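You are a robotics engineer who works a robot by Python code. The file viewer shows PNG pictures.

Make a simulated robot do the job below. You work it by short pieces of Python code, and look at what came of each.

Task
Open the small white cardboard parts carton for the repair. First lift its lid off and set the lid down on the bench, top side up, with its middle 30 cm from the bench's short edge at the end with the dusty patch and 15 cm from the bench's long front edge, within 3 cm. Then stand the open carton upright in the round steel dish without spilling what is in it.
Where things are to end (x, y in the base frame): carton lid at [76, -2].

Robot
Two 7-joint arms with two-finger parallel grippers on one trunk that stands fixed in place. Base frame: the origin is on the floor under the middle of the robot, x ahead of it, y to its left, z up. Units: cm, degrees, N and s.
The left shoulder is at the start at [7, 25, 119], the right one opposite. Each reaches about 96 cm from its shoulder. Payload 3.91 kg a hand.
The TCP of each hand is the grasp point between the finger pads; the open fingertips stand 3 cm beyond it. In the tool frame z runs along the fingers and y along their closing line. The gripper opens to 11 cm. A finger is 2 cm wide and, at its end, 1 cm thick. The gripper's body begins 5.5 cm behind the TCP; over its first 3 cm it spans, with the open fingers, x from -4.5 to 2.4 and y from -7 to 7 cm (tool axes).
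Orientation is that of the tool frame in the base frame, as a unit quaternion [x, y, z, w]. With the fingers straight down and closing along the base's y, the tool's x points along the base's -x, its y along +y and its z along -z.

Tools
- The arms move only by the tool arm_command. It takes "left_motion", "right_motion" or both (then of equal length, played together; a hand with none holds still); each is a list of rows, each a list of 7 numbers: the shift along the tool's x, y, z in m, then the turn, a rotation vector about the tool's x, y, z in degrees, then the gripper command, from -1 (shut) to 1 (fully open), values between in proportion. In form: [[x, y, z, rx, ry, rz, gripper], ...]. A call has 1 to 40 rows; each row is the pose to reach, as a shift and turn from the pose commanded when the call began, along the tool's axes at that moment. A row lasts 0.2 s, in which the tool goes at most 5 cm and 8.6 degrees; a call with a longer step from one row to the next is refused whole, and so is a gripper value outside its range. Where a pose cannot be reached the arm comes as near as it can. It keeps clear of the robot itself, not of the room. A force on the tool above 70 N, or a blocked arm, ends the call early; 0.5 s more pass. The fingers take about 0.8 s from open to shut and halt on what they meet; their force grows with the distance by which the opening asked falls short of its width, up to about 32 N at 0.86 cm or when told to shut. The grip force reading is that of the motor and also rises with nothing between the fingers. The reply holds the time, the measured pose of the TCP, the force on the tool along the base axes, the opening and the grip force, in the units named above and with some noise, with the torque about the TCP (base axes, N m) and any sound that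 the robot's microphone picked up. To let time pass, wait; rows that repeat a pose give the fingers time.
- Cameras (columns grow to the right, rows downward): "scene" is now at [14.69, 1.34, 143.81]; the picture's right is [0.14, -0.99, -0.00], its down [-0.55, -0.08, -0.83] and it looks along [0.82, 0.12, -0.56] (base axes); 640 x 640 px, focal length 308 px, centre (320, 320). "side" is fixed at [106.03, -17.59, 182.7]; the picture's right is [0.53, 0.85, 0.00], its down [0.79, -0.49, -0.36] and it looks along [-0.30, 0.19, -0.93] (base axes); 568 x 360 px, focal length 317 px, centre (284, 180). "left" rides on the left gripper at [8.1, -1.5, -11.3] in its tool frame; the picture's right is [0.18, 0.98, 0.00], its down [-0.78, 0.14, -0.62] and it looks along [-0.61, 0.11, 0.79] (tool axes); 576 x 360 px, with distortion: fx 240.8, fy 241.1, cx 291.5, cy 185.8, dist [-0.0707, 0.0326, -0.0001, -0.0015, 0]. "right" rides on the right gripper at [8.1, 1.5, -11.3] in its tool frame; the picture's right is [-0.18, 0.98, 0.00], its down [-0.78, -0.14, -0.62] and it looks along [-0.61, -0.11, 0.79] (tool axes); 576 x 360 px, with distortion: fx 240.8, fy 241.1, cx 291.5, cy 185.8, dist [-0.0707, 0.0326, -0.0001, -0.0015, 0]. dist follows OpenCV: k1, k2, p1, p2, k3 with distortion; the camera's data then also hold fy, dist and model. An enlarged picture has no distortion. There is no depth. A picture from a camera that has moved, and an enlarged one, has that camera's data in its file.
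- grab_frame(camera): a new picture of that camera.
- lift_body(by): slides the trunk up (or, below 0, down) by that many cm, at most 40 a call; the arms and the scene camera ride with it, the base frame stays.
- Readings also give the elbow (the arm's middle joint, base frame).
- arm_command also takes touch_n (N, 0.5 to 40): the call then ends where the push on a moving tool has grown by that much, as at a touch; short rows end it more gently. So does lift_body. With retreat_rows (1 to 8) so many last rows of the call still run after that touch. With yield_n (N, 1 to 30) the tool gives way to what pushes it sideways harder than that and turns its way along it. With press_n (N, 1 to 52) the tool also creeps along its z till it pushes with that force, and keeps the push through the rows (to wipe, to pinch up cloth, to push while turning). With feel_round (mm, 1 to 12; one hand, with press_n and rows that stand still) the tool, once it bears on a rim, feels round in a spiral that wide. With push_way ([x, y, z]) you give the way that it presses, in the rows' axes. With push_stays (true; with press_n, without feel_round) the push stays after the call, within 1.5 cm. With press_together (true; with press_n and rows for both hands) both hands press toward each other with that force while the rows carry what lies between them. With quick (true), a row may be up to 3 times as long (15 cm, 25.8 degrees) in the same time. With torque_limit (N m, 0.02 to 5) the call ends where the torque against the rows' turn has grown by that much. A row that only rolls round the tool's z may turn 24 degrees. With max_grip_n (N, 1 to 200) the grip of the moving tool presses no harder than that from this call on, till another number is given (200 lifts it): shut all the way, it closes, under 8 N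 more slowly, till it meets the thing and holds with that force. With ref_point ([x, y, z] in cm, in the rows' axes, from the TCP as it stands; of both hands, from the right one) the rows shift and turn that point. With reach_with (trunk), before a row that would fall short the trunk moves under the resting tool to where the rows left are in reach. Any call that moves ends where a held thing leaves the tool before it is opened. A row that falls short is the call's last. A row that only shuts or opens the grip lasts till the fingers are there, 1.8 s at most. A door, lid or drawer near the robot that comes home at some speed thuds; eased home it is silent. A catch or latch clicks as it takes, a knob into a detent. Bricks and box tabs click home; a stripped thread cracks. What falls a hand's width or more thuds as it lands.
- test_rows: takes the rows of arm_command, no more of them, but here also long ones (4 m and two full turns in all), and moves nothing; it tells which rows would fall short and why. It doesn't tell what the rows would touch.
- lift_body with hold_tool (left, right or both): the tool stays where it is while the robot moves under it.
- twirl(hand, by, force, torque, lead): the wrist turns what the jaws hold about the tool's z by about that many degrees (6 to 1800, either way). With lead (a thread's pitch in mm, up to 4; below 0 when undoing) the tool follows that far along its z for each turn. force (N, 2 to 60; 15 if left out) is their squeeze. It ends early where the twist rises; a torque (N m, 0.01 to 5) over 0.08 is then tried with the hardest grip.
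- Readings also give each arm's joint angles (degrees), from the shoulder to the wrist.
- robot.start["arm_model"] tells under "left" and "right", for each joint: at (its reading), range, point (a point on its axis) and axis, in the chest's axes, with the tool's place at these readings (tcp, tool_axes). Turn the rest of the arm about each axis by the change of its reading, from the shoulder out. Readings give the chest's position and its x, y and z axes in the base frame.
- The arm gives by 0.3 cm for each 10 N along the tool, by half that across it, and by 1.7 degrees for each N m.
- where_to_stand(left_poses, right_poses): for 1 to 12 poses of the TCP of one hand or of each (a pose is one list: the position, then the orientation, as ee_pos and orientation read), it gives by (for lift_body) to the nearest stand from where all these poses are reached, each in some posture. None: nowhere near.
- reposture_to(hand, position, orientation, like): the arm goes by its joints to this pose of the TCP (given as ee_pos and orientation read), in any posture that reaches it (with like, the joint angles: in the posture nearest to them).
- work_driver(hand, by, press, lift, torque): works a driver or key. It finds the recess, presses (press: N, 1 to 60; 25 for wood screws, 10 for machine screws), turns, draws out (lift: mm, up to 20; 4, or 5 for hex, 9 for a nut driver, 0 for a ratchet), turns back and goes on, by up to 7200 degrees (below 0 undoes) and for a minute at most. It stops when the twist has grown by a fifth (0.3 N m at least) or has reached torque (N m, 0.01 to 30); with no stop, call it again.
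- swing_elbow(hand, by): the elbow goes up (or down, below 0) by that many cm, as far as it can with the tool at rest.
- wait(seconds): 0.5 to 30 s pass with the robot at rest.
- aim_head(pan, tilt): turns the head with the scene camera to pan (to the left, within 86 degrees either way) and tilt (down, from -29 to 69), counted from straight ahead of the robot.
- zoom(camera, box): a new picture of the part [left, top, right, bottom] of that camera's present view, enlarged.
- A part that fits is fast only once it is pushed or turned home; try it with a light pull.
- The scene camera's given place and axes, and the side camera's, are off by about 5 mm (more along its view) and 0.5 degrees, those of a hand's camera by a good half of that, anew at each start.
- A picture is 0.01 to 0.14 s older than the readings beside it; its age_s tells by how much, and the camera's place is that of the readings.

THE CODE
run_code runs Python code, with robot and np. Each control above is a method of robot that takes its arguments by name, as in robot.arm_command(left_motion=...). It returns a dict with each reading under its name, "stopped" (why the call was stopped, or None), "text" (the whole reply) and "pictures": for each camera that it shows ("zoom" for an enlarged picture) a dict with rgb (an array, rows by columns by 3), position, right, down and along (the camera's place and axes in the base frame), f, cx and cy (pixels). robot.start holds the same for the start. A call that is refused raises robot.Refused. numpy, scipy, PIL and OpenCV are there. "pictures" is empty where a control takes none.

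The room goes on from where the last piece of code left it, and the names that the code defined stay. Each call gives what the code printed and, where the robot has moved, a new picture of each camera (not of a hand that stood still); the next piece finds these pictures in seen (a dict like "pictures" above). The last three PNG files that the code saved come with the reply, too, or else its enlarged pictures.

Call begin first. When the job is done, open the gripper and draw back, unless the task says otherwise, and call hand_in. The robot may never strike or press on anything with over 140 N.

Request:
begin()

```text
The code runs in /workdir/runs/start0.
time_s: 0.0
left_ee_pos: [61.4, 32.28, 115.81]
left_orientation: [0.0, 1.0, -0.001, -0.001]
left_ft_force: [-0.2, -0.4, 0.6]
left_wrist_torque: [0.01, 0.01, -0.04]
left_opening: 10.98
left_grasp_force: 0.1
left_joint angles: [88.8, 48.0, -63.7, 91.4, 89.7, -115.3, 43.1]
left_elbow: [34.9, 53.53, 119.24]
right_ee_pos: [58.29, -24.65, 113.49]
right_orientation: [0.001, 1.0, 0.0, -0.001]
right_ft_force: [0.3, 0.7, -0.5]
right_wrist_torque: [0.01, 0.0, 0.05]
right_opening: 11.0
right_grasp_force: 0.0
right_joint angles: [84.2, 43.3, -61.0, 100.0, 89.9, -115.3, 55.5]
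right_elbow: [37.26, -51.16, 117.0]
trunk travel left (down, up): [-62.5, 31.5]
chest position: [0.41, -0.01, 118.96]
chest axes: [[1.0, 0.0004, -0.0042], [-0.0004, 1.0, -0.0002], [0.0042, 0.0002, 1.0]]
head pan, tilt: [8.2, 33.6]
at 0 s; pictures: scene, right, left, side
```

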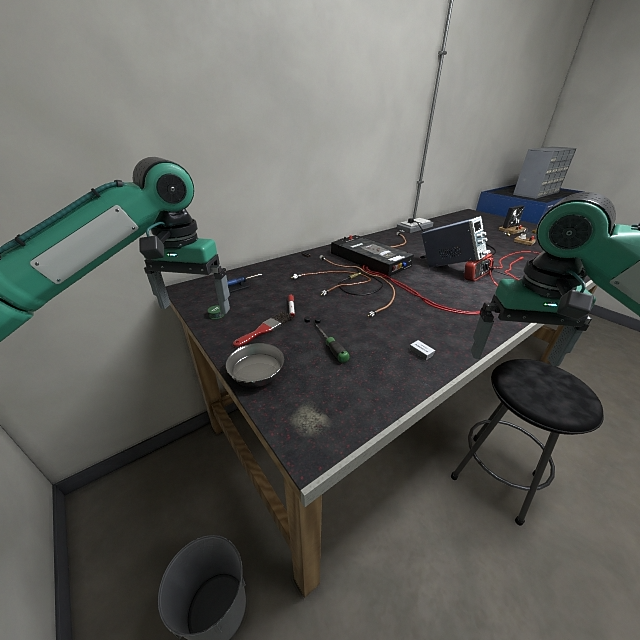

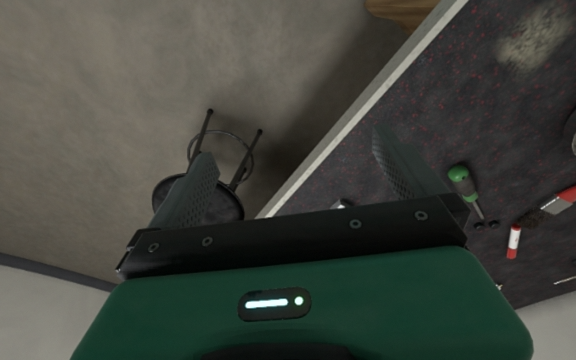

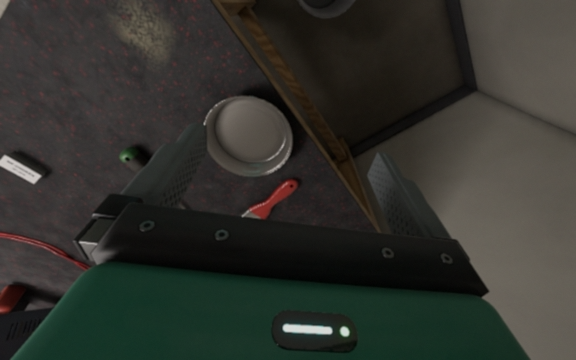

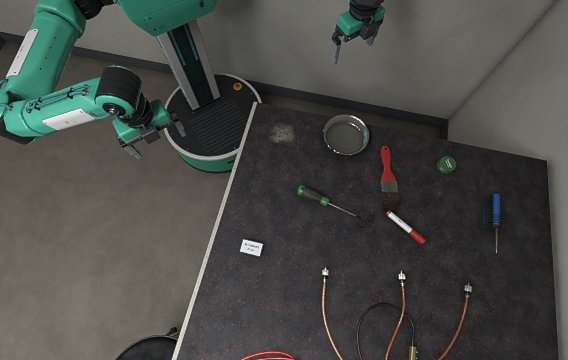

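```python
print(robot.start.keys())
print(robot.start['arm_model'])
for k,v in robot.start['pictures'].items():
    print(k,{a:b for a,b in v.items() if a!='rgb'})
z1=robot.zoom(camera='scene',box=[390,315,455,380])
z2=robot.zoom(camera='side',box=[220,225,284,270])
z3=robot.zoom(camera='scene',box=[205,315,305,415])
print(z1['text'])
```

```text
dict_keys(['stopped', 'text', 'time_s', 'left_ee_pos', 'left_orientation', 'left_ft_force', 'left_wrist_torque', 'left_opening', 'left_grasp_force', 'left_joint angles', 'left_elbow', 'right_ee_pos', 'right_orientation', 'right_ft_force', 'right_wrist_torque', 'right_opening', 'right_grasp_force', 'right_joint angles', 'right_elbow', 'trunk travel left (down, up)', 'chest position', 'chest axes', 'head pan, tilt', 'pictures', 'arm_model'])
{'left': {'at': [88.85, 48.04, -63.75, 91.4, 89.67, -115.28, 43.09], 'range': [[-66.0, 170.0], [-23.0, 147.0], [-147.0, 147.0], [2.0, 144.0], [-164.0, 164.0], [-115.0, 115.0], [-172.0, 172.0]], 'point': [[6.5, 17.42, 0.06], [6.5, 24.98, 0.07], [14.52, 33.9, -0.06], [34.59, 53.52, 0.51], [43.74, 47.66, 5.62], [60.28, 32.12, 16.48], [60.32, 32.12, 10.98]], 'axis': [[0.0, -1.0, -0.0002], [0.0159, -0.0002, 0.9999], [-0.6685, -0.7436, 0.0105], [0.3146, -0.2956, -0.902], [-0.6574, 0.6177, -0.4316], [-0.6829, -0.7305, -0.0053], [-0.0073, -0.0004, 1.0]], 'slides': [False, False, False, False, False, False, False], 'tcp': [60.42, 32.13, -2.52], 'tool_axes': [[-1.0, -0.0003, -0.0073], [-0.0003, 1.0, 0.0003], [0.0073, 0.0004, -1.0]]}, 'right': {'at': [84.23, 43.26, -61.0, 99.96, 89.88, -115.27, 55.54], 'range': [[-66.0, 170.0], [-23.0, 147.0], [-147.0, 147.0], [2.0, 144.0], [-164.0, 164.0], [-115.0, 115.0], [-172.0, 172.0]], 'point': [[6.5, -17.46, 0.06], [6.5, -25.02, 0.06], [15.2, -33.25, -0.79], [36.78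, -51.16, -1.91], [44.45, -43.46, 3.2], [57.24, -24.7, 14.04], [57.28, -24.7, 8.54]], 'axis': [[0.0, -1.0, -0.0002], [-0.0964, 0.0002, -0.9953], [0.7249, -0.6853, -0.0703], [-0.2464, -0.3532, 0.9025], [0.5082, 0.7458, 0.4306], [0.8247, -0.5655, 0.0061], [0.0074, 0.0, -1.0]], 'slides': [False, False, False, False, False, False, False], 'tcp': [57.38, -24.7, -4.96], 'tool_axes': [[-1.0, -0.0003, -0.0074], [-0.0003, 1.0, 0.0], [0.0074, 0.0, -1.0]]}}
scene {'position': array([ 14.69,   1.34, 143.81]), 'right': array([ 1.432e-01, -9.897e-01, -4.000e-04]), 'down': array([-0.5517, -0.0795, -0.8302]), 'along': array([ 0.8217,  0.1191, -0.5574]), 'f': 307.5, 'cx': 320.0, 'cy': 320.0, 'age_s': 0.028}
right {'position': array([ 50.25, -23.14, 124.66]), 'right': array([1.778e-01, 9.840e-01, 7.000e-04]), 'down': array([ 0.7761, -0.1406,  0.6148]), 'along': array([ 0.605 , -0.1088, -0.7888]), 'f': 240.8, 'cx': 291.5, 'cy': 185.8, 'fy': 241.1, 'dist': array([-0.0707,  0.0326, -0.0001, -0.0015,  0.    ]), 'model': 'radial', 'age_s': 0.041}
left {'position': array([ 53.37,  30.7 , 127.26]), 'right': array([-1.792e-01,  9.838e-01, -9.000e-04]), 'down': array([0.7756, 0.1418, 0.6152]), 'along': array([ 0.6053,  0.1096, -0.7884]), 'f': 240.8, 'cx': 291.5, 'cy': 185.8, 'fy': 241.1, 'dist': array([-0.0707,  0.0326, -0.0001, -0.0015,  0.    ]), 'model': 'radial', 'age_s': 0.045}
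side {'position': array([106.03, -17.59, 182.7 ]), 'right': array([0.5276, 0.8495, 0.    ]), 'down': array([ 0.793 , -0.4925, -0.3586]), 'along': array([-0.3046,  0.1892, -0.9335]), 'f': 317.1, 'cx': 284.0, 'cy': 180.0, 'age_s': 0.033}
9.85 times; it has an f, cx and cy of its own
at 0 s; pictures: 002_zoom.png, 003_zoom.png, 004_zoom.png
```

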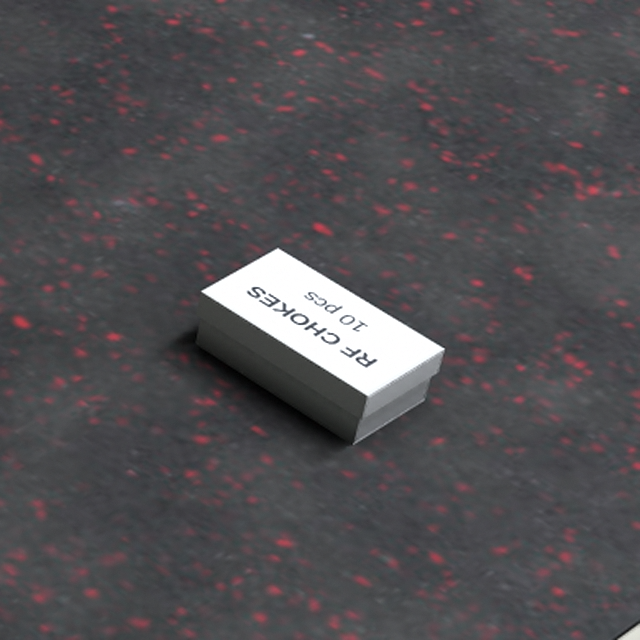

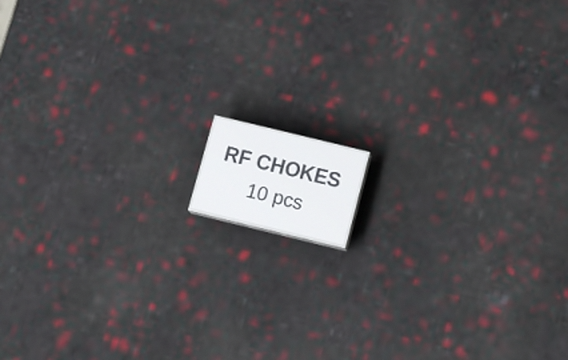

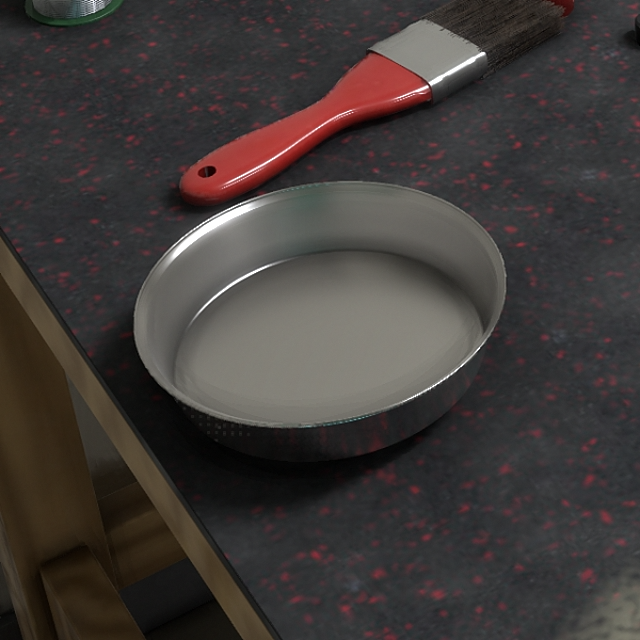

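```python
import cv2
from PIL import Image, ImageDraw
from scipy.spatial.transform import Rotation as Rot
np.set_printoptions(precision=2,suppress=True)
def ray(p,u,v):
    if 'dist' in p and p.get('dist') is not None:
        K=np.array([[p['f'],0,p['cx']],[0,p['fy'],p['cy']],[0,0,1]])
        x,y=cv2.undistortPoints(np.array([[[u,v]]],float),K,np.array(p['dist'],float))[0,0]
    else:
        x=(u-p['cx'])/p['f'];y=(v-p['cy'])/p.get('fy',p['f'])
    d=np.array(p['along'])+x*np.array(p['right'])+y*np.array(p['down'])
    return np.array(p['position'],float),d/np.linalg.norm(d)
def atz(p,u,v,z):
    o,d=ray(p,u,v);return o+d*(z-o[2])/d[2]
def tri(*obs):
    A=np.zeros((3,3));b=np.zeros(3);rs=[ray(*o) for o in obs]
    for o,d in rs:
        M=np.eye(3)-np.outer(d,d);A+=M;b+=M@o
    X=np.linalg.solve(A,b)
    return X,[round(float(np.linalg.norm(np.cross(X-o,d))),2) for o,d in rs]
def proj(p,X):
    q=np.array(X,float)-p['position'];c=np.array([q@p['right'],q@p['down'],q@p['along']])
    if 'dist' in p and p.get('dist') is not None:
        K=np.array([[p['f'],0,p['cx']],[0,p['fy'],p['cy']],[0,0,1]])
        return cv2.projectPoints(c[None],np.zeros(3),np.zeros(3),K,np.array(p['dist'],float))[0][0,0]
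    return np.array([p['cx']+p['f']*c[0]/c[2],p['cy']+p.get('fy',p['f'])*c[1]/c[2]])
Z1=z1['pictures']['zoom'];Z2=z2['pictures']['zoom'];Z3=z3['pictures']['zoom']
C=[]
for a,b in [((366,396),(215,115)),((201,291),(371,152)),((277,248),(346,248)),((445,349),(189,210))]:
    X,e=tri((Z1,*a),(Z2,*b));C.append(X);print(X,e)
C=np.array(C);print(C.mean(0),[np.linalg.norm(C[i]-C[(i+1)%4]) for i in range(4)])
S=robot.start['pictures']
print('corner',tri((S['scene'],301,491),(S['side'],256,102)))
z4=robot.zoom(camera='side',box=[230,80,390,180])
z5=robot.zoom(camera='scene',box=[255,395,375,515])
z6=robot.zoom(camera='scene',box=[290,270,470,450])
```

```text
[ 84.67 -18.85  87.33] [0.14, 0.14]
[ 88.95 -14.62  87.32] [0.18, 0.18]
[ 91.5  -17.16  87.27] [0.15, 0.15]
[ 87.22 -21.42  87.29] [0.17, 0.17]
[ 88.09 -18.01  87.3 ] [np.float64(6.019251057168176), np.float64(3.5965065436271337), np.float64(6.033701566748905), np.float64(3.6185692958440776)]
corner (array([43.48,  9.21, 85.9 ]), [0.14, 0.14])
at 0 s; pictures: 005_zoom.png, 006_zoom.png, 007_zoom.png
```

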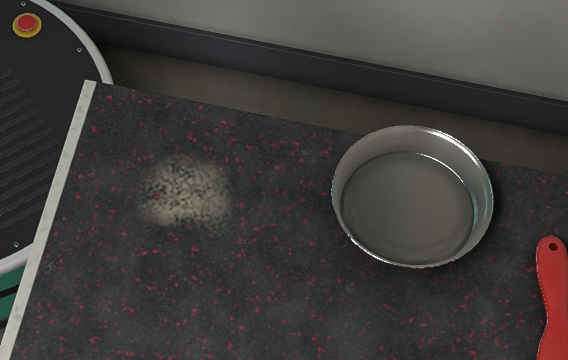

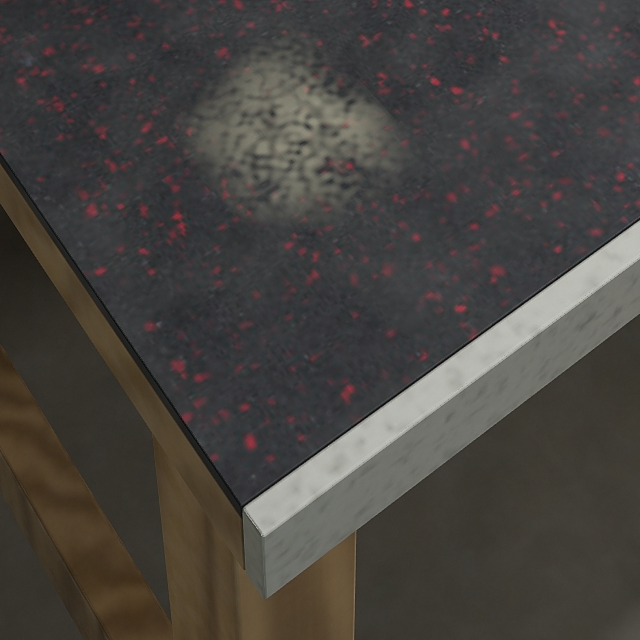

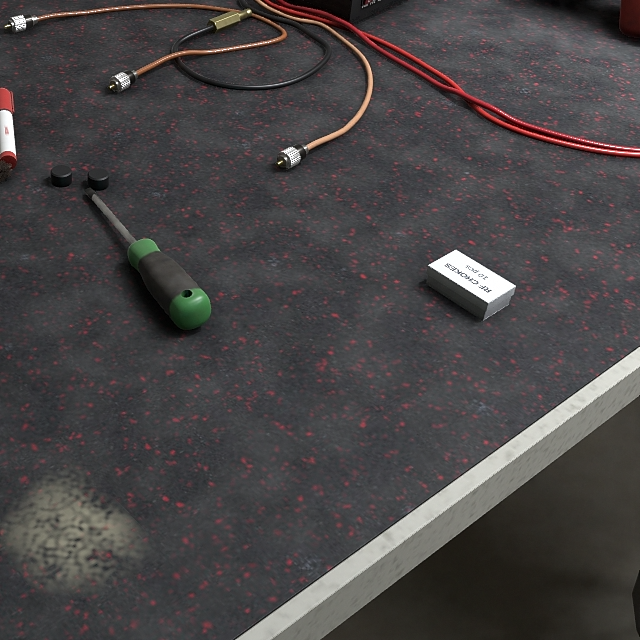

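```python
Z4=z4['pictures']['zoom'];Z5=z5['pictures']['zoom'];Z6=z6['pictures']['zoom']
co,e=tri((Z5,262,534),(Z4,85,80));print('outer corner',co,e)
ci,e=tri((Z5,243,508),(Z4,97,82));print('inner corner',ci,e)
zb=85.0
for zz in (85,85.3):
  print(zz,'front',atz(Z5,262,534,zz),atz(Z5,640,251,zz),atz(Z6,640,368,zz),atz(Z4,12,360,zz),'short',atz(Z5,243,508,zz),atz(Z5,2,155,zz),atz(Z4,567,175,zz))
# carton lower corners: vertical below top corners
for nm,(u,v),c in [('near bottom',(354,444),C[0]),('left bottom',(196,344),C[1]),('right bottom',(424,402),C[3]),('lid near',(361,419),C[0]),('lid left',(199,314),C[1]),('lid right',(440,371),C[3])]:
    o,d=ray(Z1,u,v);t=((c[:2]-o[:2])@d[:2])/(d[:2]@d[:2]);print(nm,o+t*d)
# dish rim
from scipy.optimize import least_squares
ps=[(134,325),(160,260),(230,205),(340,181),(440,195),(506,280),(480,350),(400,405),(290,427),(190,403)]
pd=[(332,195),(345,152),(410,125),(470,147),(494,200),(470,250),(415,268),(355,245)]
def res(x):
    return [np.linalg.norm(atz(Z3,*p,x[2])[:2]-x[:2])-x[3] for p in ps]+[np.linalg.norm(atz(Z4,*p,x[2])[:2]-x[:2])-x[3] for p in pd]
r=least_squares(res,[68,25,88,7]);print(r.x,r.fun)
```

```text
outer corner [42.92  8.59 85.75] [0.21, 0.21]
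inner corner [43.74  9.47 85.69] [0.26, 0.26]
85 front [43.24  8.47 85.  ] [56.35 -4.59 85.  ] [ 81.34 -30.28  85.  ] [ 65.55 -12.1   85.  ] short [44.02  9.3  85.  ] [57.13 22.4  85.  ] [77.32 44.05 85.  ]
85.3 front [43.1   8.44 85.3 ] [56.14 -4.56 85.3 ] [ 81.   -30.12  85.3 ] [ 65.68 -12.12  85.3 ] short [43.87  9.26 85.3 ] [56.91 22.29 85.3 ] [77.4  43.86 85.3 ]
near bottom [ 84.64 -18.99  85.53]
left bottom [ 88.88 -14.96  85.33]
right bottom [ 87.23 -21.41  85.22]
lid near [ 84.63 -19.01  86.49]
lid left [ 88.9  -14.87  86.47]
lid right [ 87.17 -21.6   86.48]
[72.76 27.13 89.83  7.58] [-0.26 -0.29 -0.07 -0.14  0.12  0.13  0.23  0.16  0.02 -0.21 -0.27 -0.04
  0.16  0.47  0.24  0.01 -0.13 -0.12]
at 0 s; pictures: none, as the robot has not moved
```

```python
for uv in [(57,492),(210,420),(57,630)]:print('floor',atz(S['scene'],*uv,0))
def Rtool(az,tilt,flip=False):
    # fingers lean toward azimuth az by tilt from straight down; closing line level
    a=np.radians(az);t=np.radians(tilt)
    h=np.array([np.cos(a),np.sin(a),0]);z=h*np.sin(t)+np.array([0,0,-np.cos(t)])
    y=np.array([-np.sin(a),np.cos(a),0])
    if flip:y=-y
    return np.c_[np.cross(y,z),y,z]
def pose(tip,R):
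    p=np.array(tip,float)-3*R[:,2]
    return list(p)+list(Rot.from_matrix(R).as_quat())
for tilt in (10,15,20,25,30,35,45):
    R=Rtool(45,tilt)
    P=[pose([88.1,-18,86.5],R),pose([88.1,-18,93],R),pose([76,-2,86],R),pose([72.8,27.1,86],R),pose([72.8,27.1,94],R)]
    r=robot.where_to_stand(right_poses=P);r2=robot.where_to_stand(right_poses=P[:3])
    print(tilt,r['text'],'|',r2['text'])
```

```text
floor [ 69.69 131.03   0.  ]
floor [117.44  79.1    0.  ]
floor [29.45 92.68  0.  ]
10 by: None | by: None
15 by: None | by: None
20 by: None | by: None
25 by: None | by: None
30 by: None | by: None
35 by: -10.0 | by: -10.0
45 by: -10.0 | by: -10.0
at 0 s; pictures: scene, side
```

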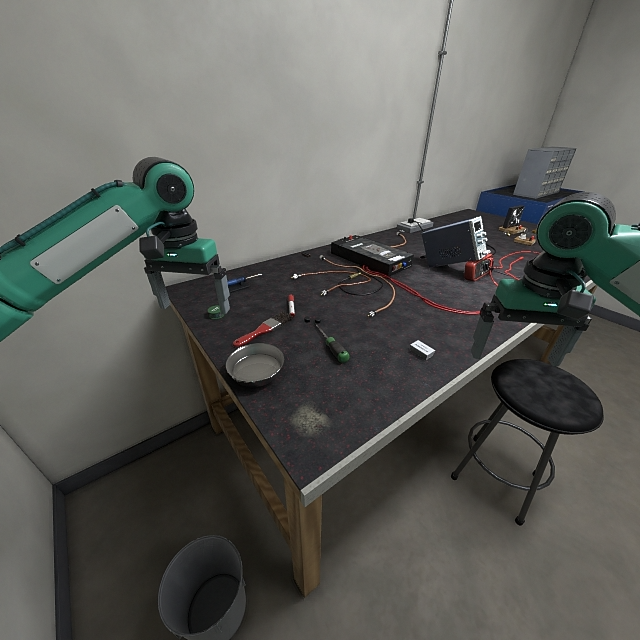

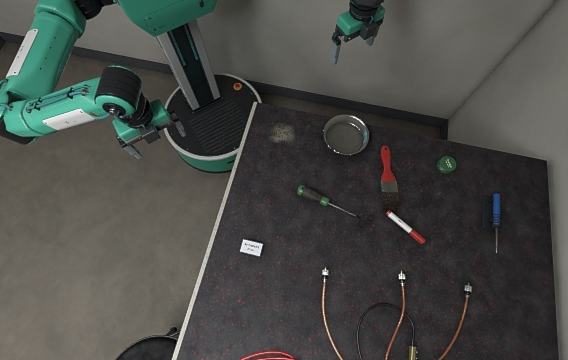

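```python
from scipy.spatial.transform import Slerp
last=robot.lift_body(by=-10)
print(last['text'])
grip={'left':1.0,'right':1.0}
def cur(h):
    return np.array(last[h+'_ee_pos'],float),Rot.from_quat(last[h+'_orientation']).as_matrix()
cmd={h:cur(h) for h in ('left','right')}
def mkrows(h,p1,R1,g=None,step=3.0,astep=6.0,n=None,hold=0,frm=None):
    p0,R0=frm if frm is not None else cur(h)
    d=R0.T@(np.array(p1,float)-p0);rv=Rot.from_matrix(R0.T@R1).as_rotvec(degrees=True)
    if n is None:n=max(1,int(np.ceil(np.linalg.norm(d)/step)),int(np.ceil(np.linalg.norm(rv)/astep)))
    g=grip[h] if g is None else g
    rows=[[*(d*k/n/100),*(rv*k/n),g] for k in range(1,n+1)]
    rows+= [rows[-1]]*hold
    return [[float(x) for x in r] for r in rows]
def tipof(h):
    p,R=cur(h);return p+3*R[:,2]
def show(h):
    p,R=cur(h)
    print(h,'tip',p+3*R[:,2],'z',R[:,2].round(3),'y',R[:,1].round(3),'F',last[h+'_ft_force'],'open',last[h+'_opening'],'gf',last[h+'_grasp_force'],'stop',last['stopped'],'elbow',last[h+'_elbow'],'chest',last['chest position'])
def go(h,tip,R,g=None,step=3.0,astep=6.0,n=None,hold=0,**kw):
    global last
    rows=mkrows(h,np.array(tip,float)-3*R[:,2],R,g,step,astep,n,hold)
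    if g is not None:grip[h]=g
    last=robot.arm_command(**{h+'_motion':rows},**kw)
    show(h);return last
def tst(h,tip,R):
    print(robot.test_rows(**{h+'_motion':mkrows(h,np.array(tip,float)-3*R[:,2],R)})['text'])
for tilt in (25,30,35):
    tst('right',[88.1,-18,86.5],Rtool(45,tilt))
tst('right',[85,-21,93],Rtool(45,35))
```

```text
time_s: 1.9
left_ee_pos: [61.42, 32.24, 105.89]
left_orientation: [0.0, 1.0, -0.001, -0.001]
left_ft_force: [-0.5, -0.4, 0.4]
left_wrist_torque: [-0.01, -0.01, -0.01]
left_opening: 10.98
left_grasp_force: 0.2
left_joint angles: [88.7, 48.1, -63.8, 91.4, 89.6, -115.2, 43.0]
left_elbow: [34.95, 53.62, 109.43]
right_ee_pos: [58.43, -24.56, 103.66]
right_orientation: [0.001, 1.0, 0.0, -0.001]
right_ft_force: [0.0, 0.0, -0.1]
right_wrist_torque: [0.01, 0.02, -0.02]
right_opening: 11.0
right_grasp_force: 0.0
right_joint angles: [84.4, 43.3, -61.4, 99.9, 89.9, -115.0, 55.5]
right_elbow: [37.6, -51.12, 106.92]
trunk travel left (down, up): [-52.5, 41.5]
chest position: [0.54, -0.1, 109.08]
chest axes: [[1.0, 0.0, -0.0039], [0.0, 1.0, -0.0002], [0.0039, 0.0002, 1.0]]
head pan, tilt: [8.2, 33.6]
every row is in reach
every row is in reach
every row is in reach
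every row is in reach
at 2 s; pictures: scene, right, left, side
```

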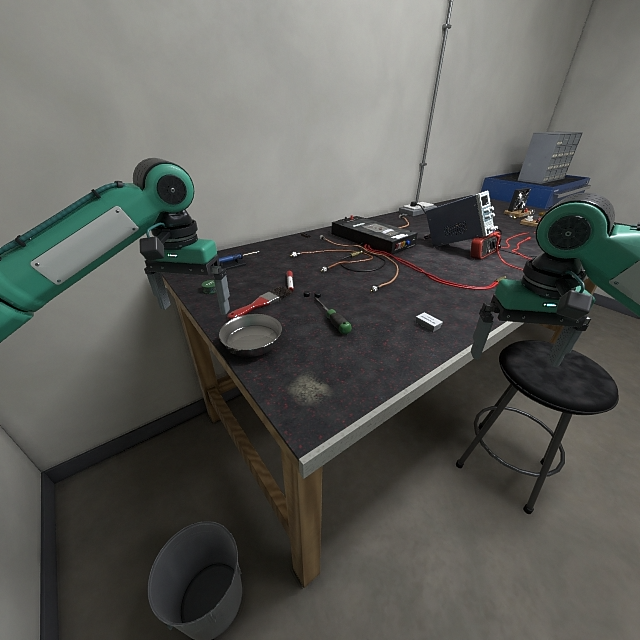

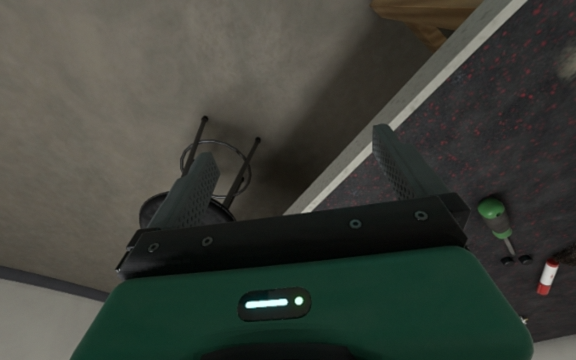

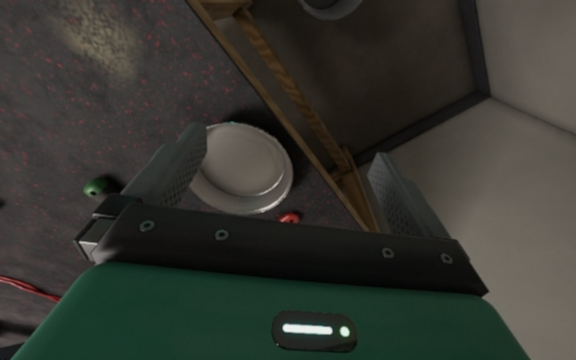

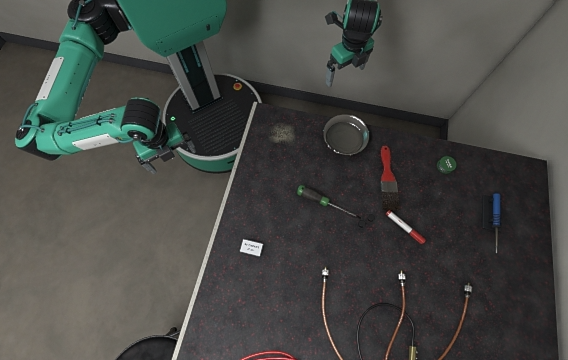

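```python
R30=Rtool(45,30)
go('right',[85,-21,93],R30,g=0.2,hold=2)
print(last['right_joint angles'])
a=robot.zoom(camera='right',box=[200,60,400,220])
b=robot.zoom(camera='scene',box=[390,270,470,350])
c=robot.zoom(camera='side',box=[190,190,310,280])
```

```text
right tip [ 84.57 -21.17  92.85] z [ 0.35  0.35 -0.87] y [-0.71  0.7   0.  ] F [0.3, -0.8, 0.3] open 6.59 gf 0.0 stop None elbow [42.84, -42.29, 104.26] chest [0.5, 0.12, 109.6]
[80.1, 28.1, -62.9, 57.4, 80.4, -75.3, -20.6]
at 5 s; pictures: scene, right, side, 030_zoom.png, 031_zoom.png, 032_zoom.png
```

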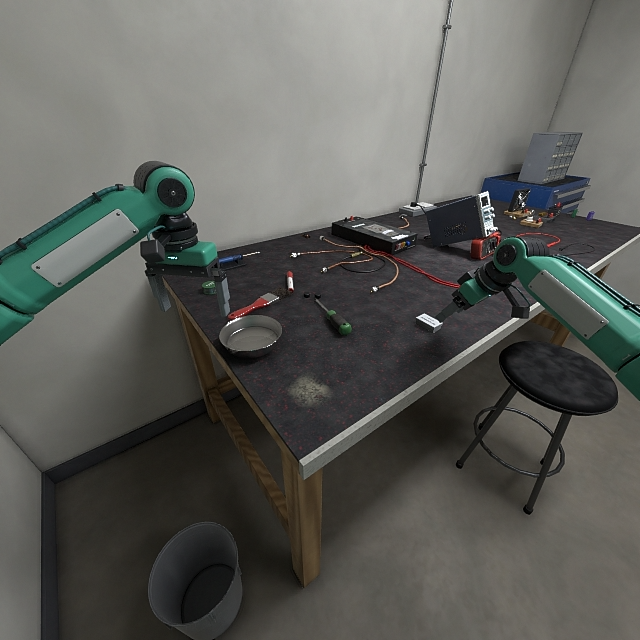

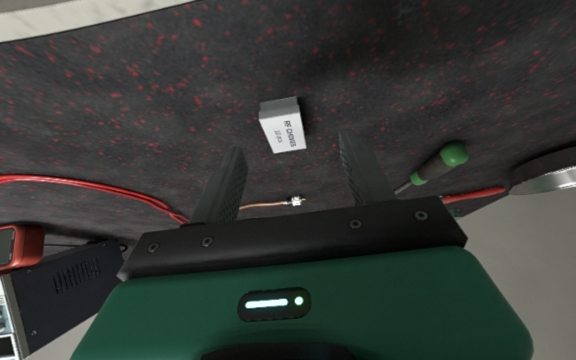

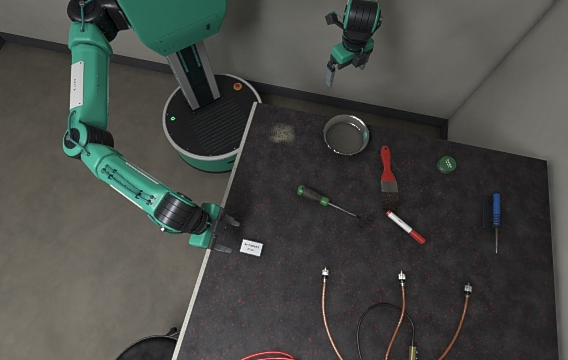

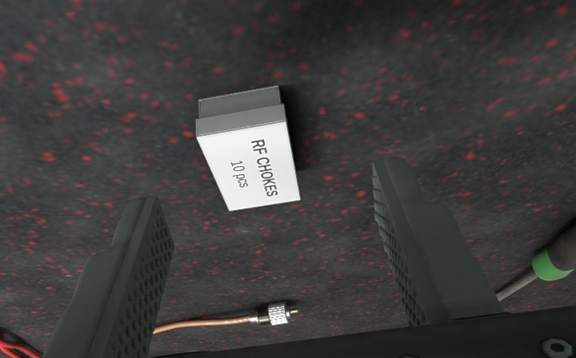

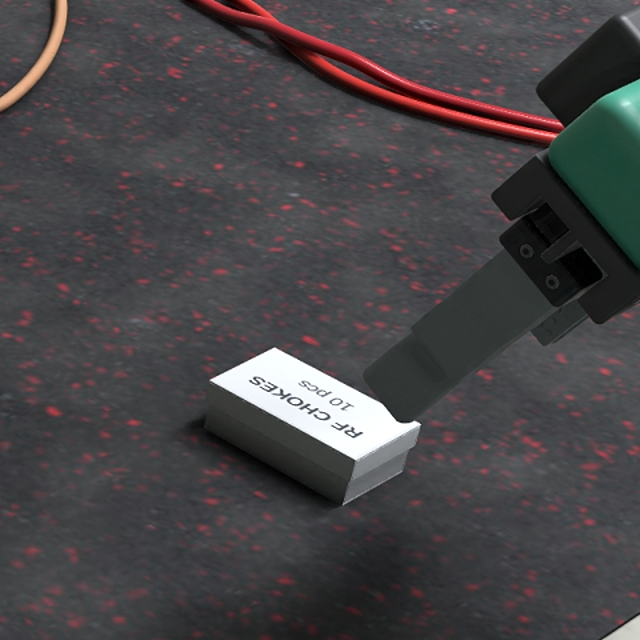

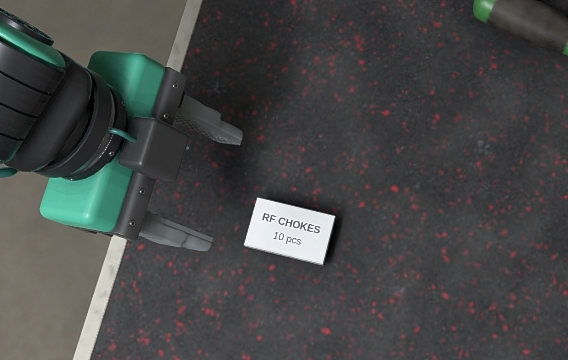

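```python
A=a['pictures']['zoom'];B=b['pictures']['zoom'];Cz=c['pictures']['zoom']
hc=[(286,122),(300,200),(229,211),(196,135)]
sc=[(355,461),(209,381),(275,348),(421,425)]
sd=[(257,197),(335,215),(323,264),(244,245)]
for i in range(4):
    print(tri((A,*hc[i]),(Cz,*sd[i])),tri((A,*hc[i]),(B,*sc[i])),tri((Cz,*sd[i]),(B,*sc[i])))
a2=robot.zoom(camera='right',box=[230,88,340,160]);A2=a2['pictures']['zoom']
print({k:v for k,v in A2.items() if k!='rgb'})
```

```text
(array([ 84.99, -18.89,  88.22]), [0.21, 0.21]) (array([ 85.05, -18.98,  87.61]), [0.45, 0.45]) (array([ 84.63, -18.89,  87.39]), [0.16, 0.16])
(array([ 89.2 , -14.65,  88.06]), [0.25, 0.25]) (array([ 89.22, -14.81,  87.61]), [0.4, 0.4]) (array([ 88.88, -14.63,  87.39]), [0.2, 0.2])
(array([ 91.73, -17.15,  88.02]), [0.16, 0.16]) (array([ 91.58, -17.35,  87.7 ]), [0.39, 0.39]) (array([ 91.49, -17.21,  87.32]), [0.2, 0.2])
(array([ 87.47, -21.38,  88.09]), [0.13, 0.13]) (array([ 87.41, -21.52,  87.65]), [0.41, 0.41]) (array([ 87.21, -21.45,  87.32]), [0.17, 0.17])
{'position': array([ 73.46, -29.89, 101.09]), 'right': array([-0.59,  0.8 ,  0.09]), 'down': array([0.36, 0.16, 0.92]), 'along': array([ 0.72,  0.57, -0.38]), 'f': 1176.9, 'cx': 319.7, 'cy': 484.3, 'age_s': 0.028}
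at 5 s; pictures: 034_zoom.png
```

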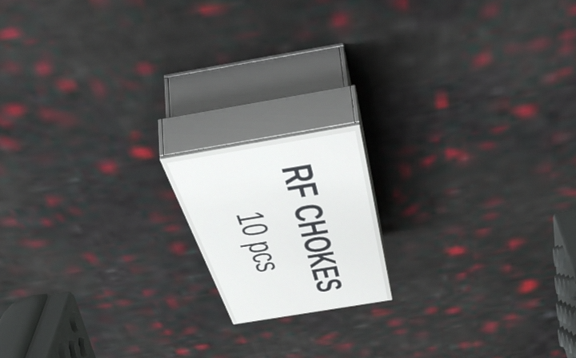

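```python
h2=[(360,125),(392,299),(233,324),(160,158)]
def boxpts(x):
    cx,cy,zt,az,L,W=x[:6];a=np.radians(az);u=np.array([np.cos(a),np.sin(a),0]);v=np.array([-np.sin(a),np.cos(a),0]);c=np.array([cx,cy,zt])
    return [c-u*L/2+v*W/2,c+u*L/2+v*W/2,c+u*L/2-v*W/2,c-u*L/2-v*W/2]
for L in (5.95,6.0,6.1):
    r=least_squares(lambda x:np.concatenate([proj(A2,X)-p for X,p in zip(boxpts([*x[:4],L,x[4]]),h2)]),[88,-18,87.5,45,3.6]);print(L,r.x,r.fun)
go('right',[83,-13,92],R30,hold=2)
a3=robot.zoom(camera='right',box=[110,70,290,190]);A3=a3['pictures']['zoom']
```

```text
5.95 [ 88.99 -17.75  87.6   44.86   3.58] [ 0.11 -0.81 -0.3   0.08 -0.08  0.    0.19  0.76]
6.0 [ 89.12 -17.65  87.49  44.86   3.61] [ 0.11 -0.81 -0.3   0.08 -0.08  0.    0.19  0.76]
6.1 [ 89.38 -17.44  87.26  44.86   3.67] [ 0.11 -0.81 -0.3   0.08 -0.08  0.    0.19  0.76]
right tip [ 83.16 -12.95  92.06] z [ 0.35  0.35 -0.87] y [-0.71  0.7   0.  ] F [0.7, 0.5, -0.7] open 6.59 gf 0.2 stop None elbow [43.98, -39.29, 103.45] chest [0.5, 0.13, 109.6]
at 6 s; pictures: scene, right, side, 036_zoom.png
```

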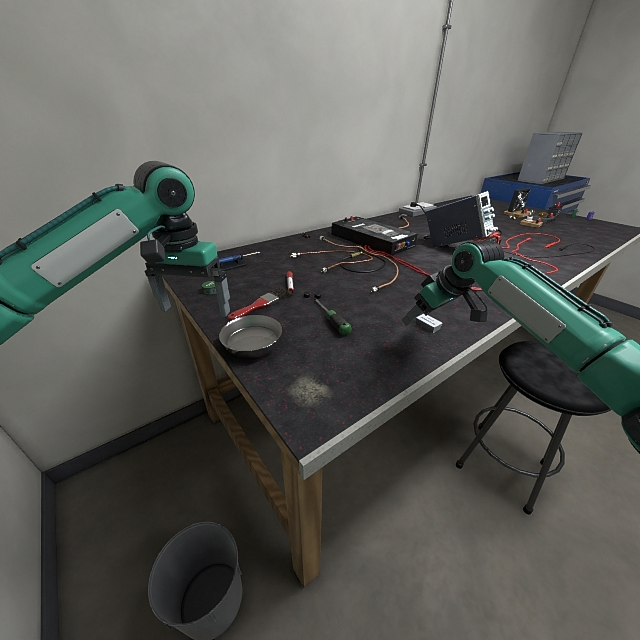

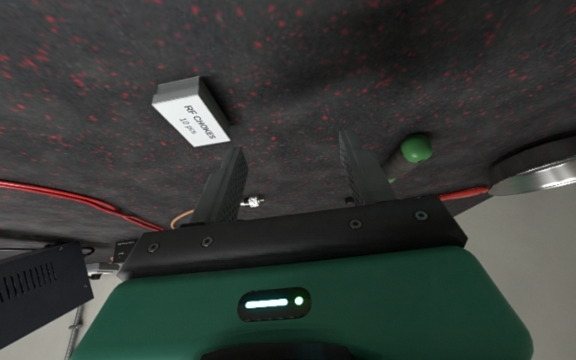

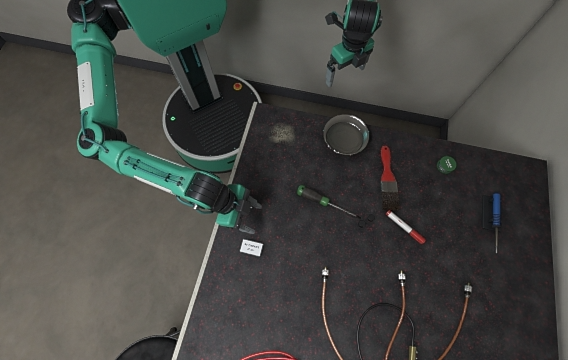

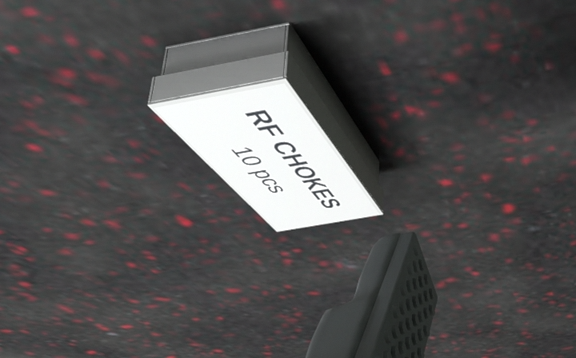

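```python
h3=[(286,78),(384,214),(277,232),(148,104)]
T=[]
for i in range(4):
    X,e=tri((A2,*h2[i]),(A3,*h3[i]));T.append(X);print(X,e)
T=np.array(T);print(T.mean(0),[round(np.linalg.norm(T[i]-T[(i+1)%4]),2) for i in range(4)])
for nm,p,q in [('lid low R',(355,85),(287,51)),('lid low L',(159,119),(152,77)),('base R',(344,44),(289,23)),('base L',(164,75),(166,46))]:
    print(nm,tri((A2,*p),(A3,*q)))
go('right',[80,-9,88.5],R30,hold=1)
go('right',[80,-9,85],R30,step=0.15,touch_n=2.5)
print(last['text'])
```

```text
[ 85.44 -18.77  87.89] [0.04, 0.04]
[ 89.64 -14.57  87.82] [0.05, 0.05]
[ 92.13 -17.08  87.83] [0.05, 0.05]
[ 87.96 -21.23  87.82] [0.05, 0.05]
[ 88.79 -17.91  87.84] [np.float64(5.94), np.float64(3.54), np.float64(5.89), np.float64(3.53)]
lid low R (array([ 85.4 , -18.8 ,  87.09]), [0.06, 0.06])
lid low L (array([ 87.9 , -21.25,  87.03]), [0.06, 0.06])
base R (array([ 85.59, -18.77,  86.  ]), [0.05, 0.05])
base L (array([ 87.95, -21.07,  85.91]), [0.04, 0.04])
right tip [80.07 -8.84 88.5 ] z [ 0.36  0.35 -0.86] y [-0.7   0.71 -0.01] F [0.7, 0.2, 0.5] open 6.59 gf 0.1 stop None elbow [43.33, -39.62, 101.05] chest [0.5, 0.16, 109.64]
right tip [80.03 -8.95 86.51] z [ 0.36  0.36 -0.86] y [-0.71  0.71 -0.  ] F [-0.1, -0.5, 0.1] open 6.53 gf 0.0 stop stopped in row 17 (right hand): the force on the tool changed by as much as was asked; the commanded pose now lies on the row's line, as far along as the tool got elbow [43.04, -39.61, 100.0] chest [0.48, 0.15, 109.64]
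time_s: 10.8
left_ee_pos: [61.38, 32.29, 105.89]
left_orientation: [0.0, 1.0, -0.001, -0.001]
left_ft_force: [0.9, -1.0, 0.4]
left_wrist_torque: [-0.01, 0.02, -0.04]
left_opening: 10.98
left_grasp_force: 0.1
left_joint angles: [88.0, 48.2, -63.5, 91.7, 89.2, -115.0, 43.1]
left_elbow: [35.39, 53.78, 109.79]
right_ee_pos: [78.96, -10.02, 89.1]
right_orientation: [-0.369, 0.892, 0.1, 0.242]
right_ft_force: [-0.1, -0.5, 0.1]
right_wrist_torque: [-0.01, -0.01, 0.02]
right_opening: 6.53
right_grasp_force: 0.0
right_joint angles: [73.9, 24.2, -66.7, 70.4, 72.1, -69.6, -3.7]
right_elbow: [43.04, -39.61, 100.0]
right joints allow a turn about the tool's z of: [210.0, -170.0]
trunk travel left (down, up): [-53.1, 40.9]
chest position: [0.48, 0.15, 109.64]
chest axes: [[1.0, 0.0, -0.0045], [0.0, 1.0, -0.0006], [0.0045, 0.0006, 1.0]]
head pan, tilt: [8.2, 33.6]
stopped in row 17 (right hand): the force on the tool changed by as much as was asked; the commanded pose now lies on the row's line, as far along as the tool got
at 11 s; pictures: scene, right, side
```

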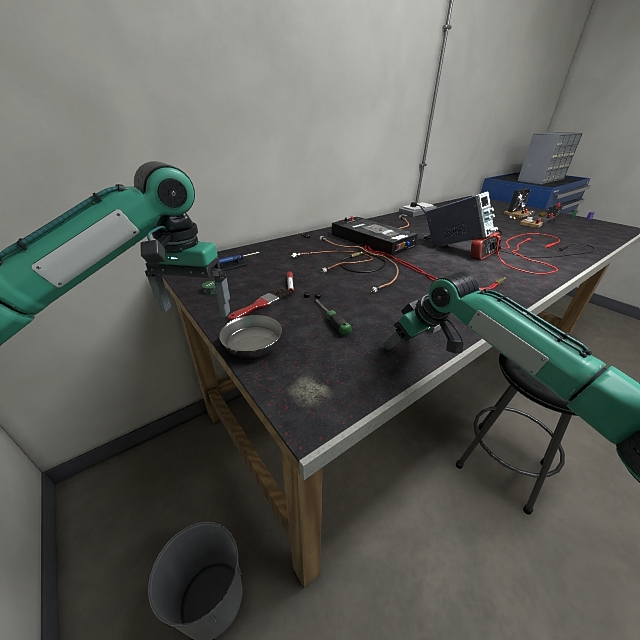

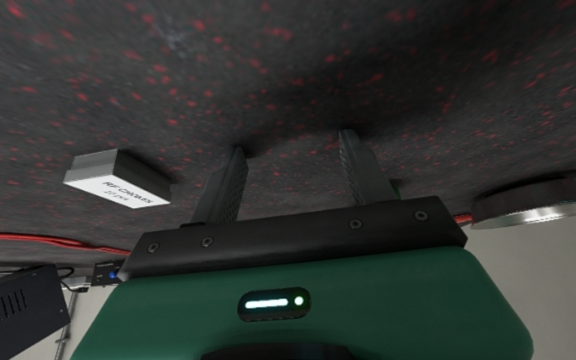

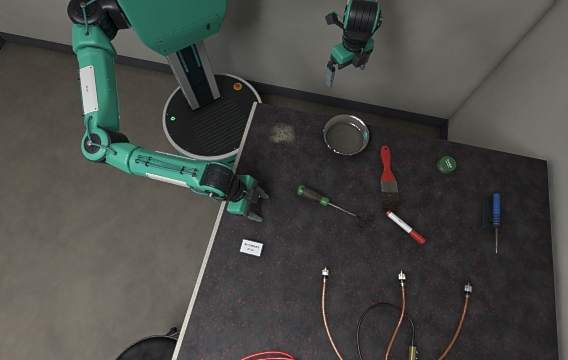

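```python
u=np.array([1,1,0])/2**.5;v=np.array([-1,1,0])/2**.5;ez=np.array([0,0,1.])
go('right',[80,-9,91],R30)
cc=np.array([88.75,-17.9,0])
go('right',cc+0.5*u+91*ez,R30,g=0.05,step=2,hold=2)
go('right',cc+0.5*u+89*ez,R30,step=1,hold=2)
a=robot.zoom(camera='right',box=[215,90,375,190]);A=a['pictures']['zoom']
b=robot.zoom(camera='scene',box=[400,285,465,350])
c=robot.zoom(camera='side',box=[205,215,295,275])
```

```text
right tip [80.13 -9.02 91.  ] z [ 0.35  0.35 -0.87] y [-0.71  0.71  0.01] F [0.7, 0.7, -0.1] open 6.57 gf 0.0 stop None elbow [43.56, -39.6, 101.89] chest [0.5, 0.15, 109.64]
right tip [ 89.   -17.63  91.01] z [ 0.35  0.36 -0.87] y [-0.71  0.71  0.  ] F [-0.1, -0.2, 0.4] open 5.75 gf 0.0 stop None elbow [45.44, -35.71, 104.91] chest [0.52, 0.15, 109.64]
right tip [ 89.1  -17.52  88.91] z [ 0.36  0.35 -0.86] y [-0.71  0.7  -0.01] F [-0.5, 0.1, 0.3] open 5.75 gf 0.1 stop None elbow [45.44, -35.24, 103.67] chest [0.52, 0.15, 109.64]
at 16 s; pictures: scene, right, side, 044_zoom.png, 045_zoom.png, 046_zoom.png
```

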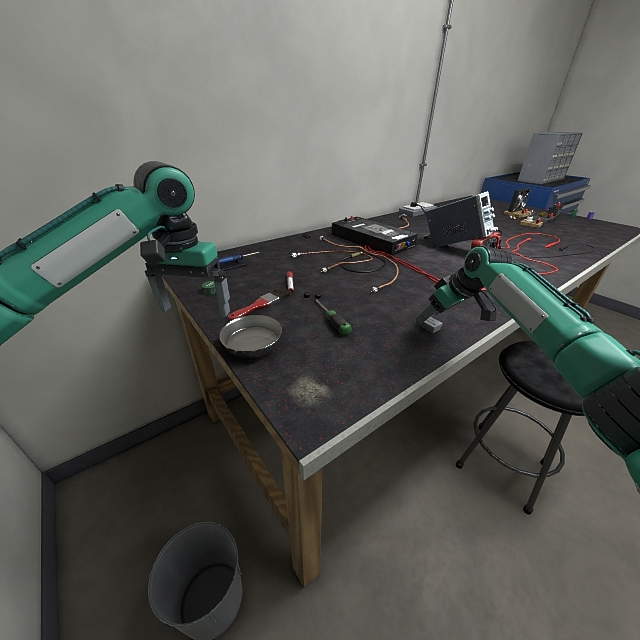

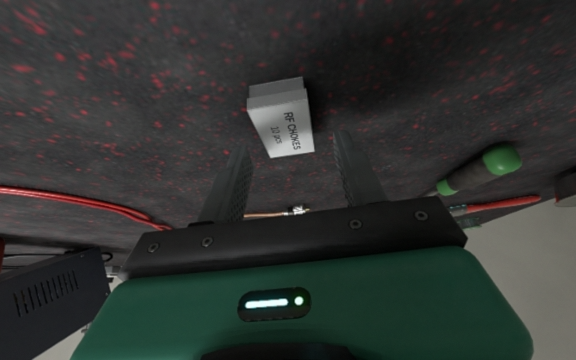

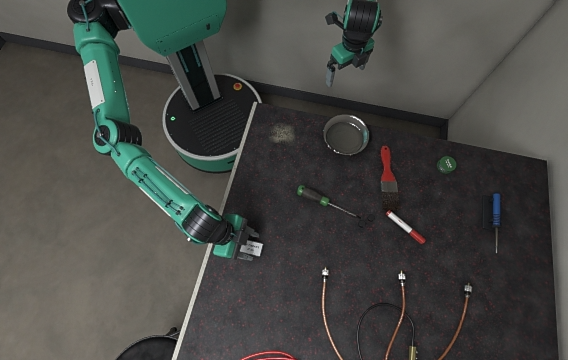

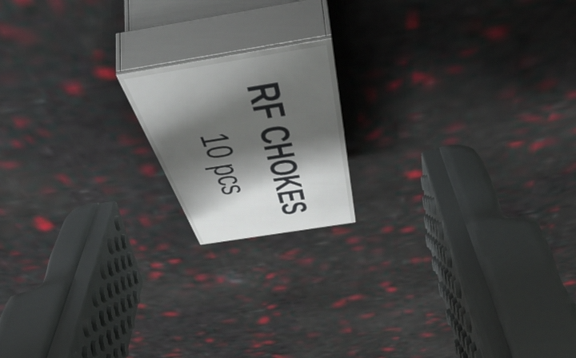

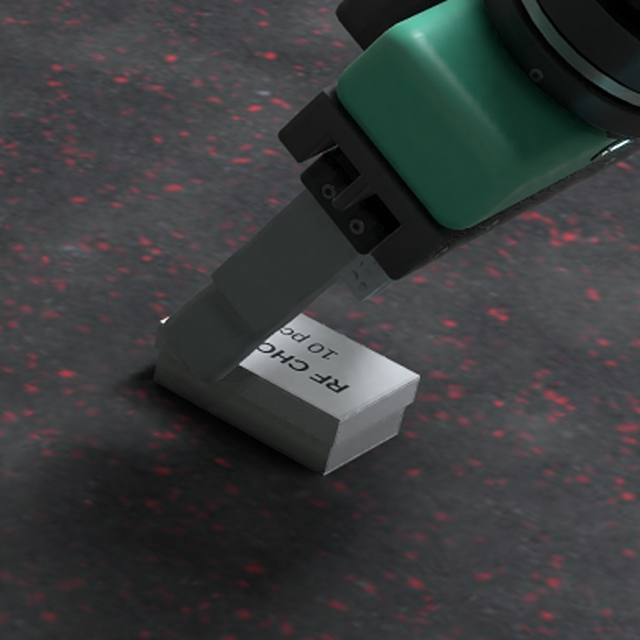

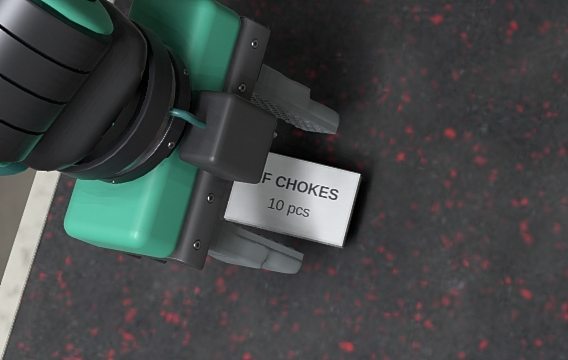

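```python
p,R=cur('right');tip=tipof('right');w=last['right_opening']/2
Cz=c['pictures']['zoom'];B=b['pictures']['zoom']
for sy in (-1,1):
    for sx in (-1,1):
        X=tip+sy*w*R[:,1]+sx*R[:,0];print(sy,sx,proj(A,X),proj(Cz,X),proj(B,X))
h4=[(331,38),(355,221),(200,244),(117,74)]
P=np.array([atz(A,*q,87.87) for q in h4]);print(P,P.mean(0),(P.mean(0)-tip)@u,(P.mean(0)-tip)@v)
r=least_squares(lambda x:np.concatenate([proj(A,X)-p for X,p in zip(boxpts([*x[:4],5.92,x[4]]),h4)]),[88,-18,87.5,45,3.6]);print(r.x,r.fun)
im=Image.fromarray(A['rgb']).resize((1152,720));d=ImageDraw.Draw(im)
im2=Image.fromarray(Cz['rgb']).resize((1136,720));d2=ImageDraw.Draw(im2)
for sy in (-1,1):
    q=[tip+sy*w*R[:,1]+sx*R[:,0]-k*R[:,2] for sx,k in ((-1,3),(-1,0),(1,0),(1,3))]
    d.line([tuple(2*proj(A,X)) for X in q],fill='yellow');d2.line([tuple(2*proj(Cz,X)) for X in q],fill='yellow')
im.save('o1.png');im2.save('o2.png')
```

```text
-1 -1 [138.01 288.82] [307.05 265.45] [308.65 217.19]
-1 1 [108.77 202.78] [274.32 260.01] [353.34 273.1 ]
1 -1 [421.03 245.43] [337.36 148.55] [178.79 284.63]
1 1 [412.73 152.41] [305.   144.56] [224.09 342.93]
[[ 85.39 -18.86  87.87]
 [ 89.47 -14.79  87.87]
 [ 91.93 -17.26  87.87]
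 [ 87.82 -21.33  87.87]] [ 88.65 -18.06  87.87] -0.7041055868787306 -0.06343810741410827
[ 88.93 -17.85  87.63  44.87   3.56] [ 0.13 -0.41 -0.27  0.08  0.06 -0.08  0.02  0.42]
at 16 s; pictures: o1.png, o2.png
```

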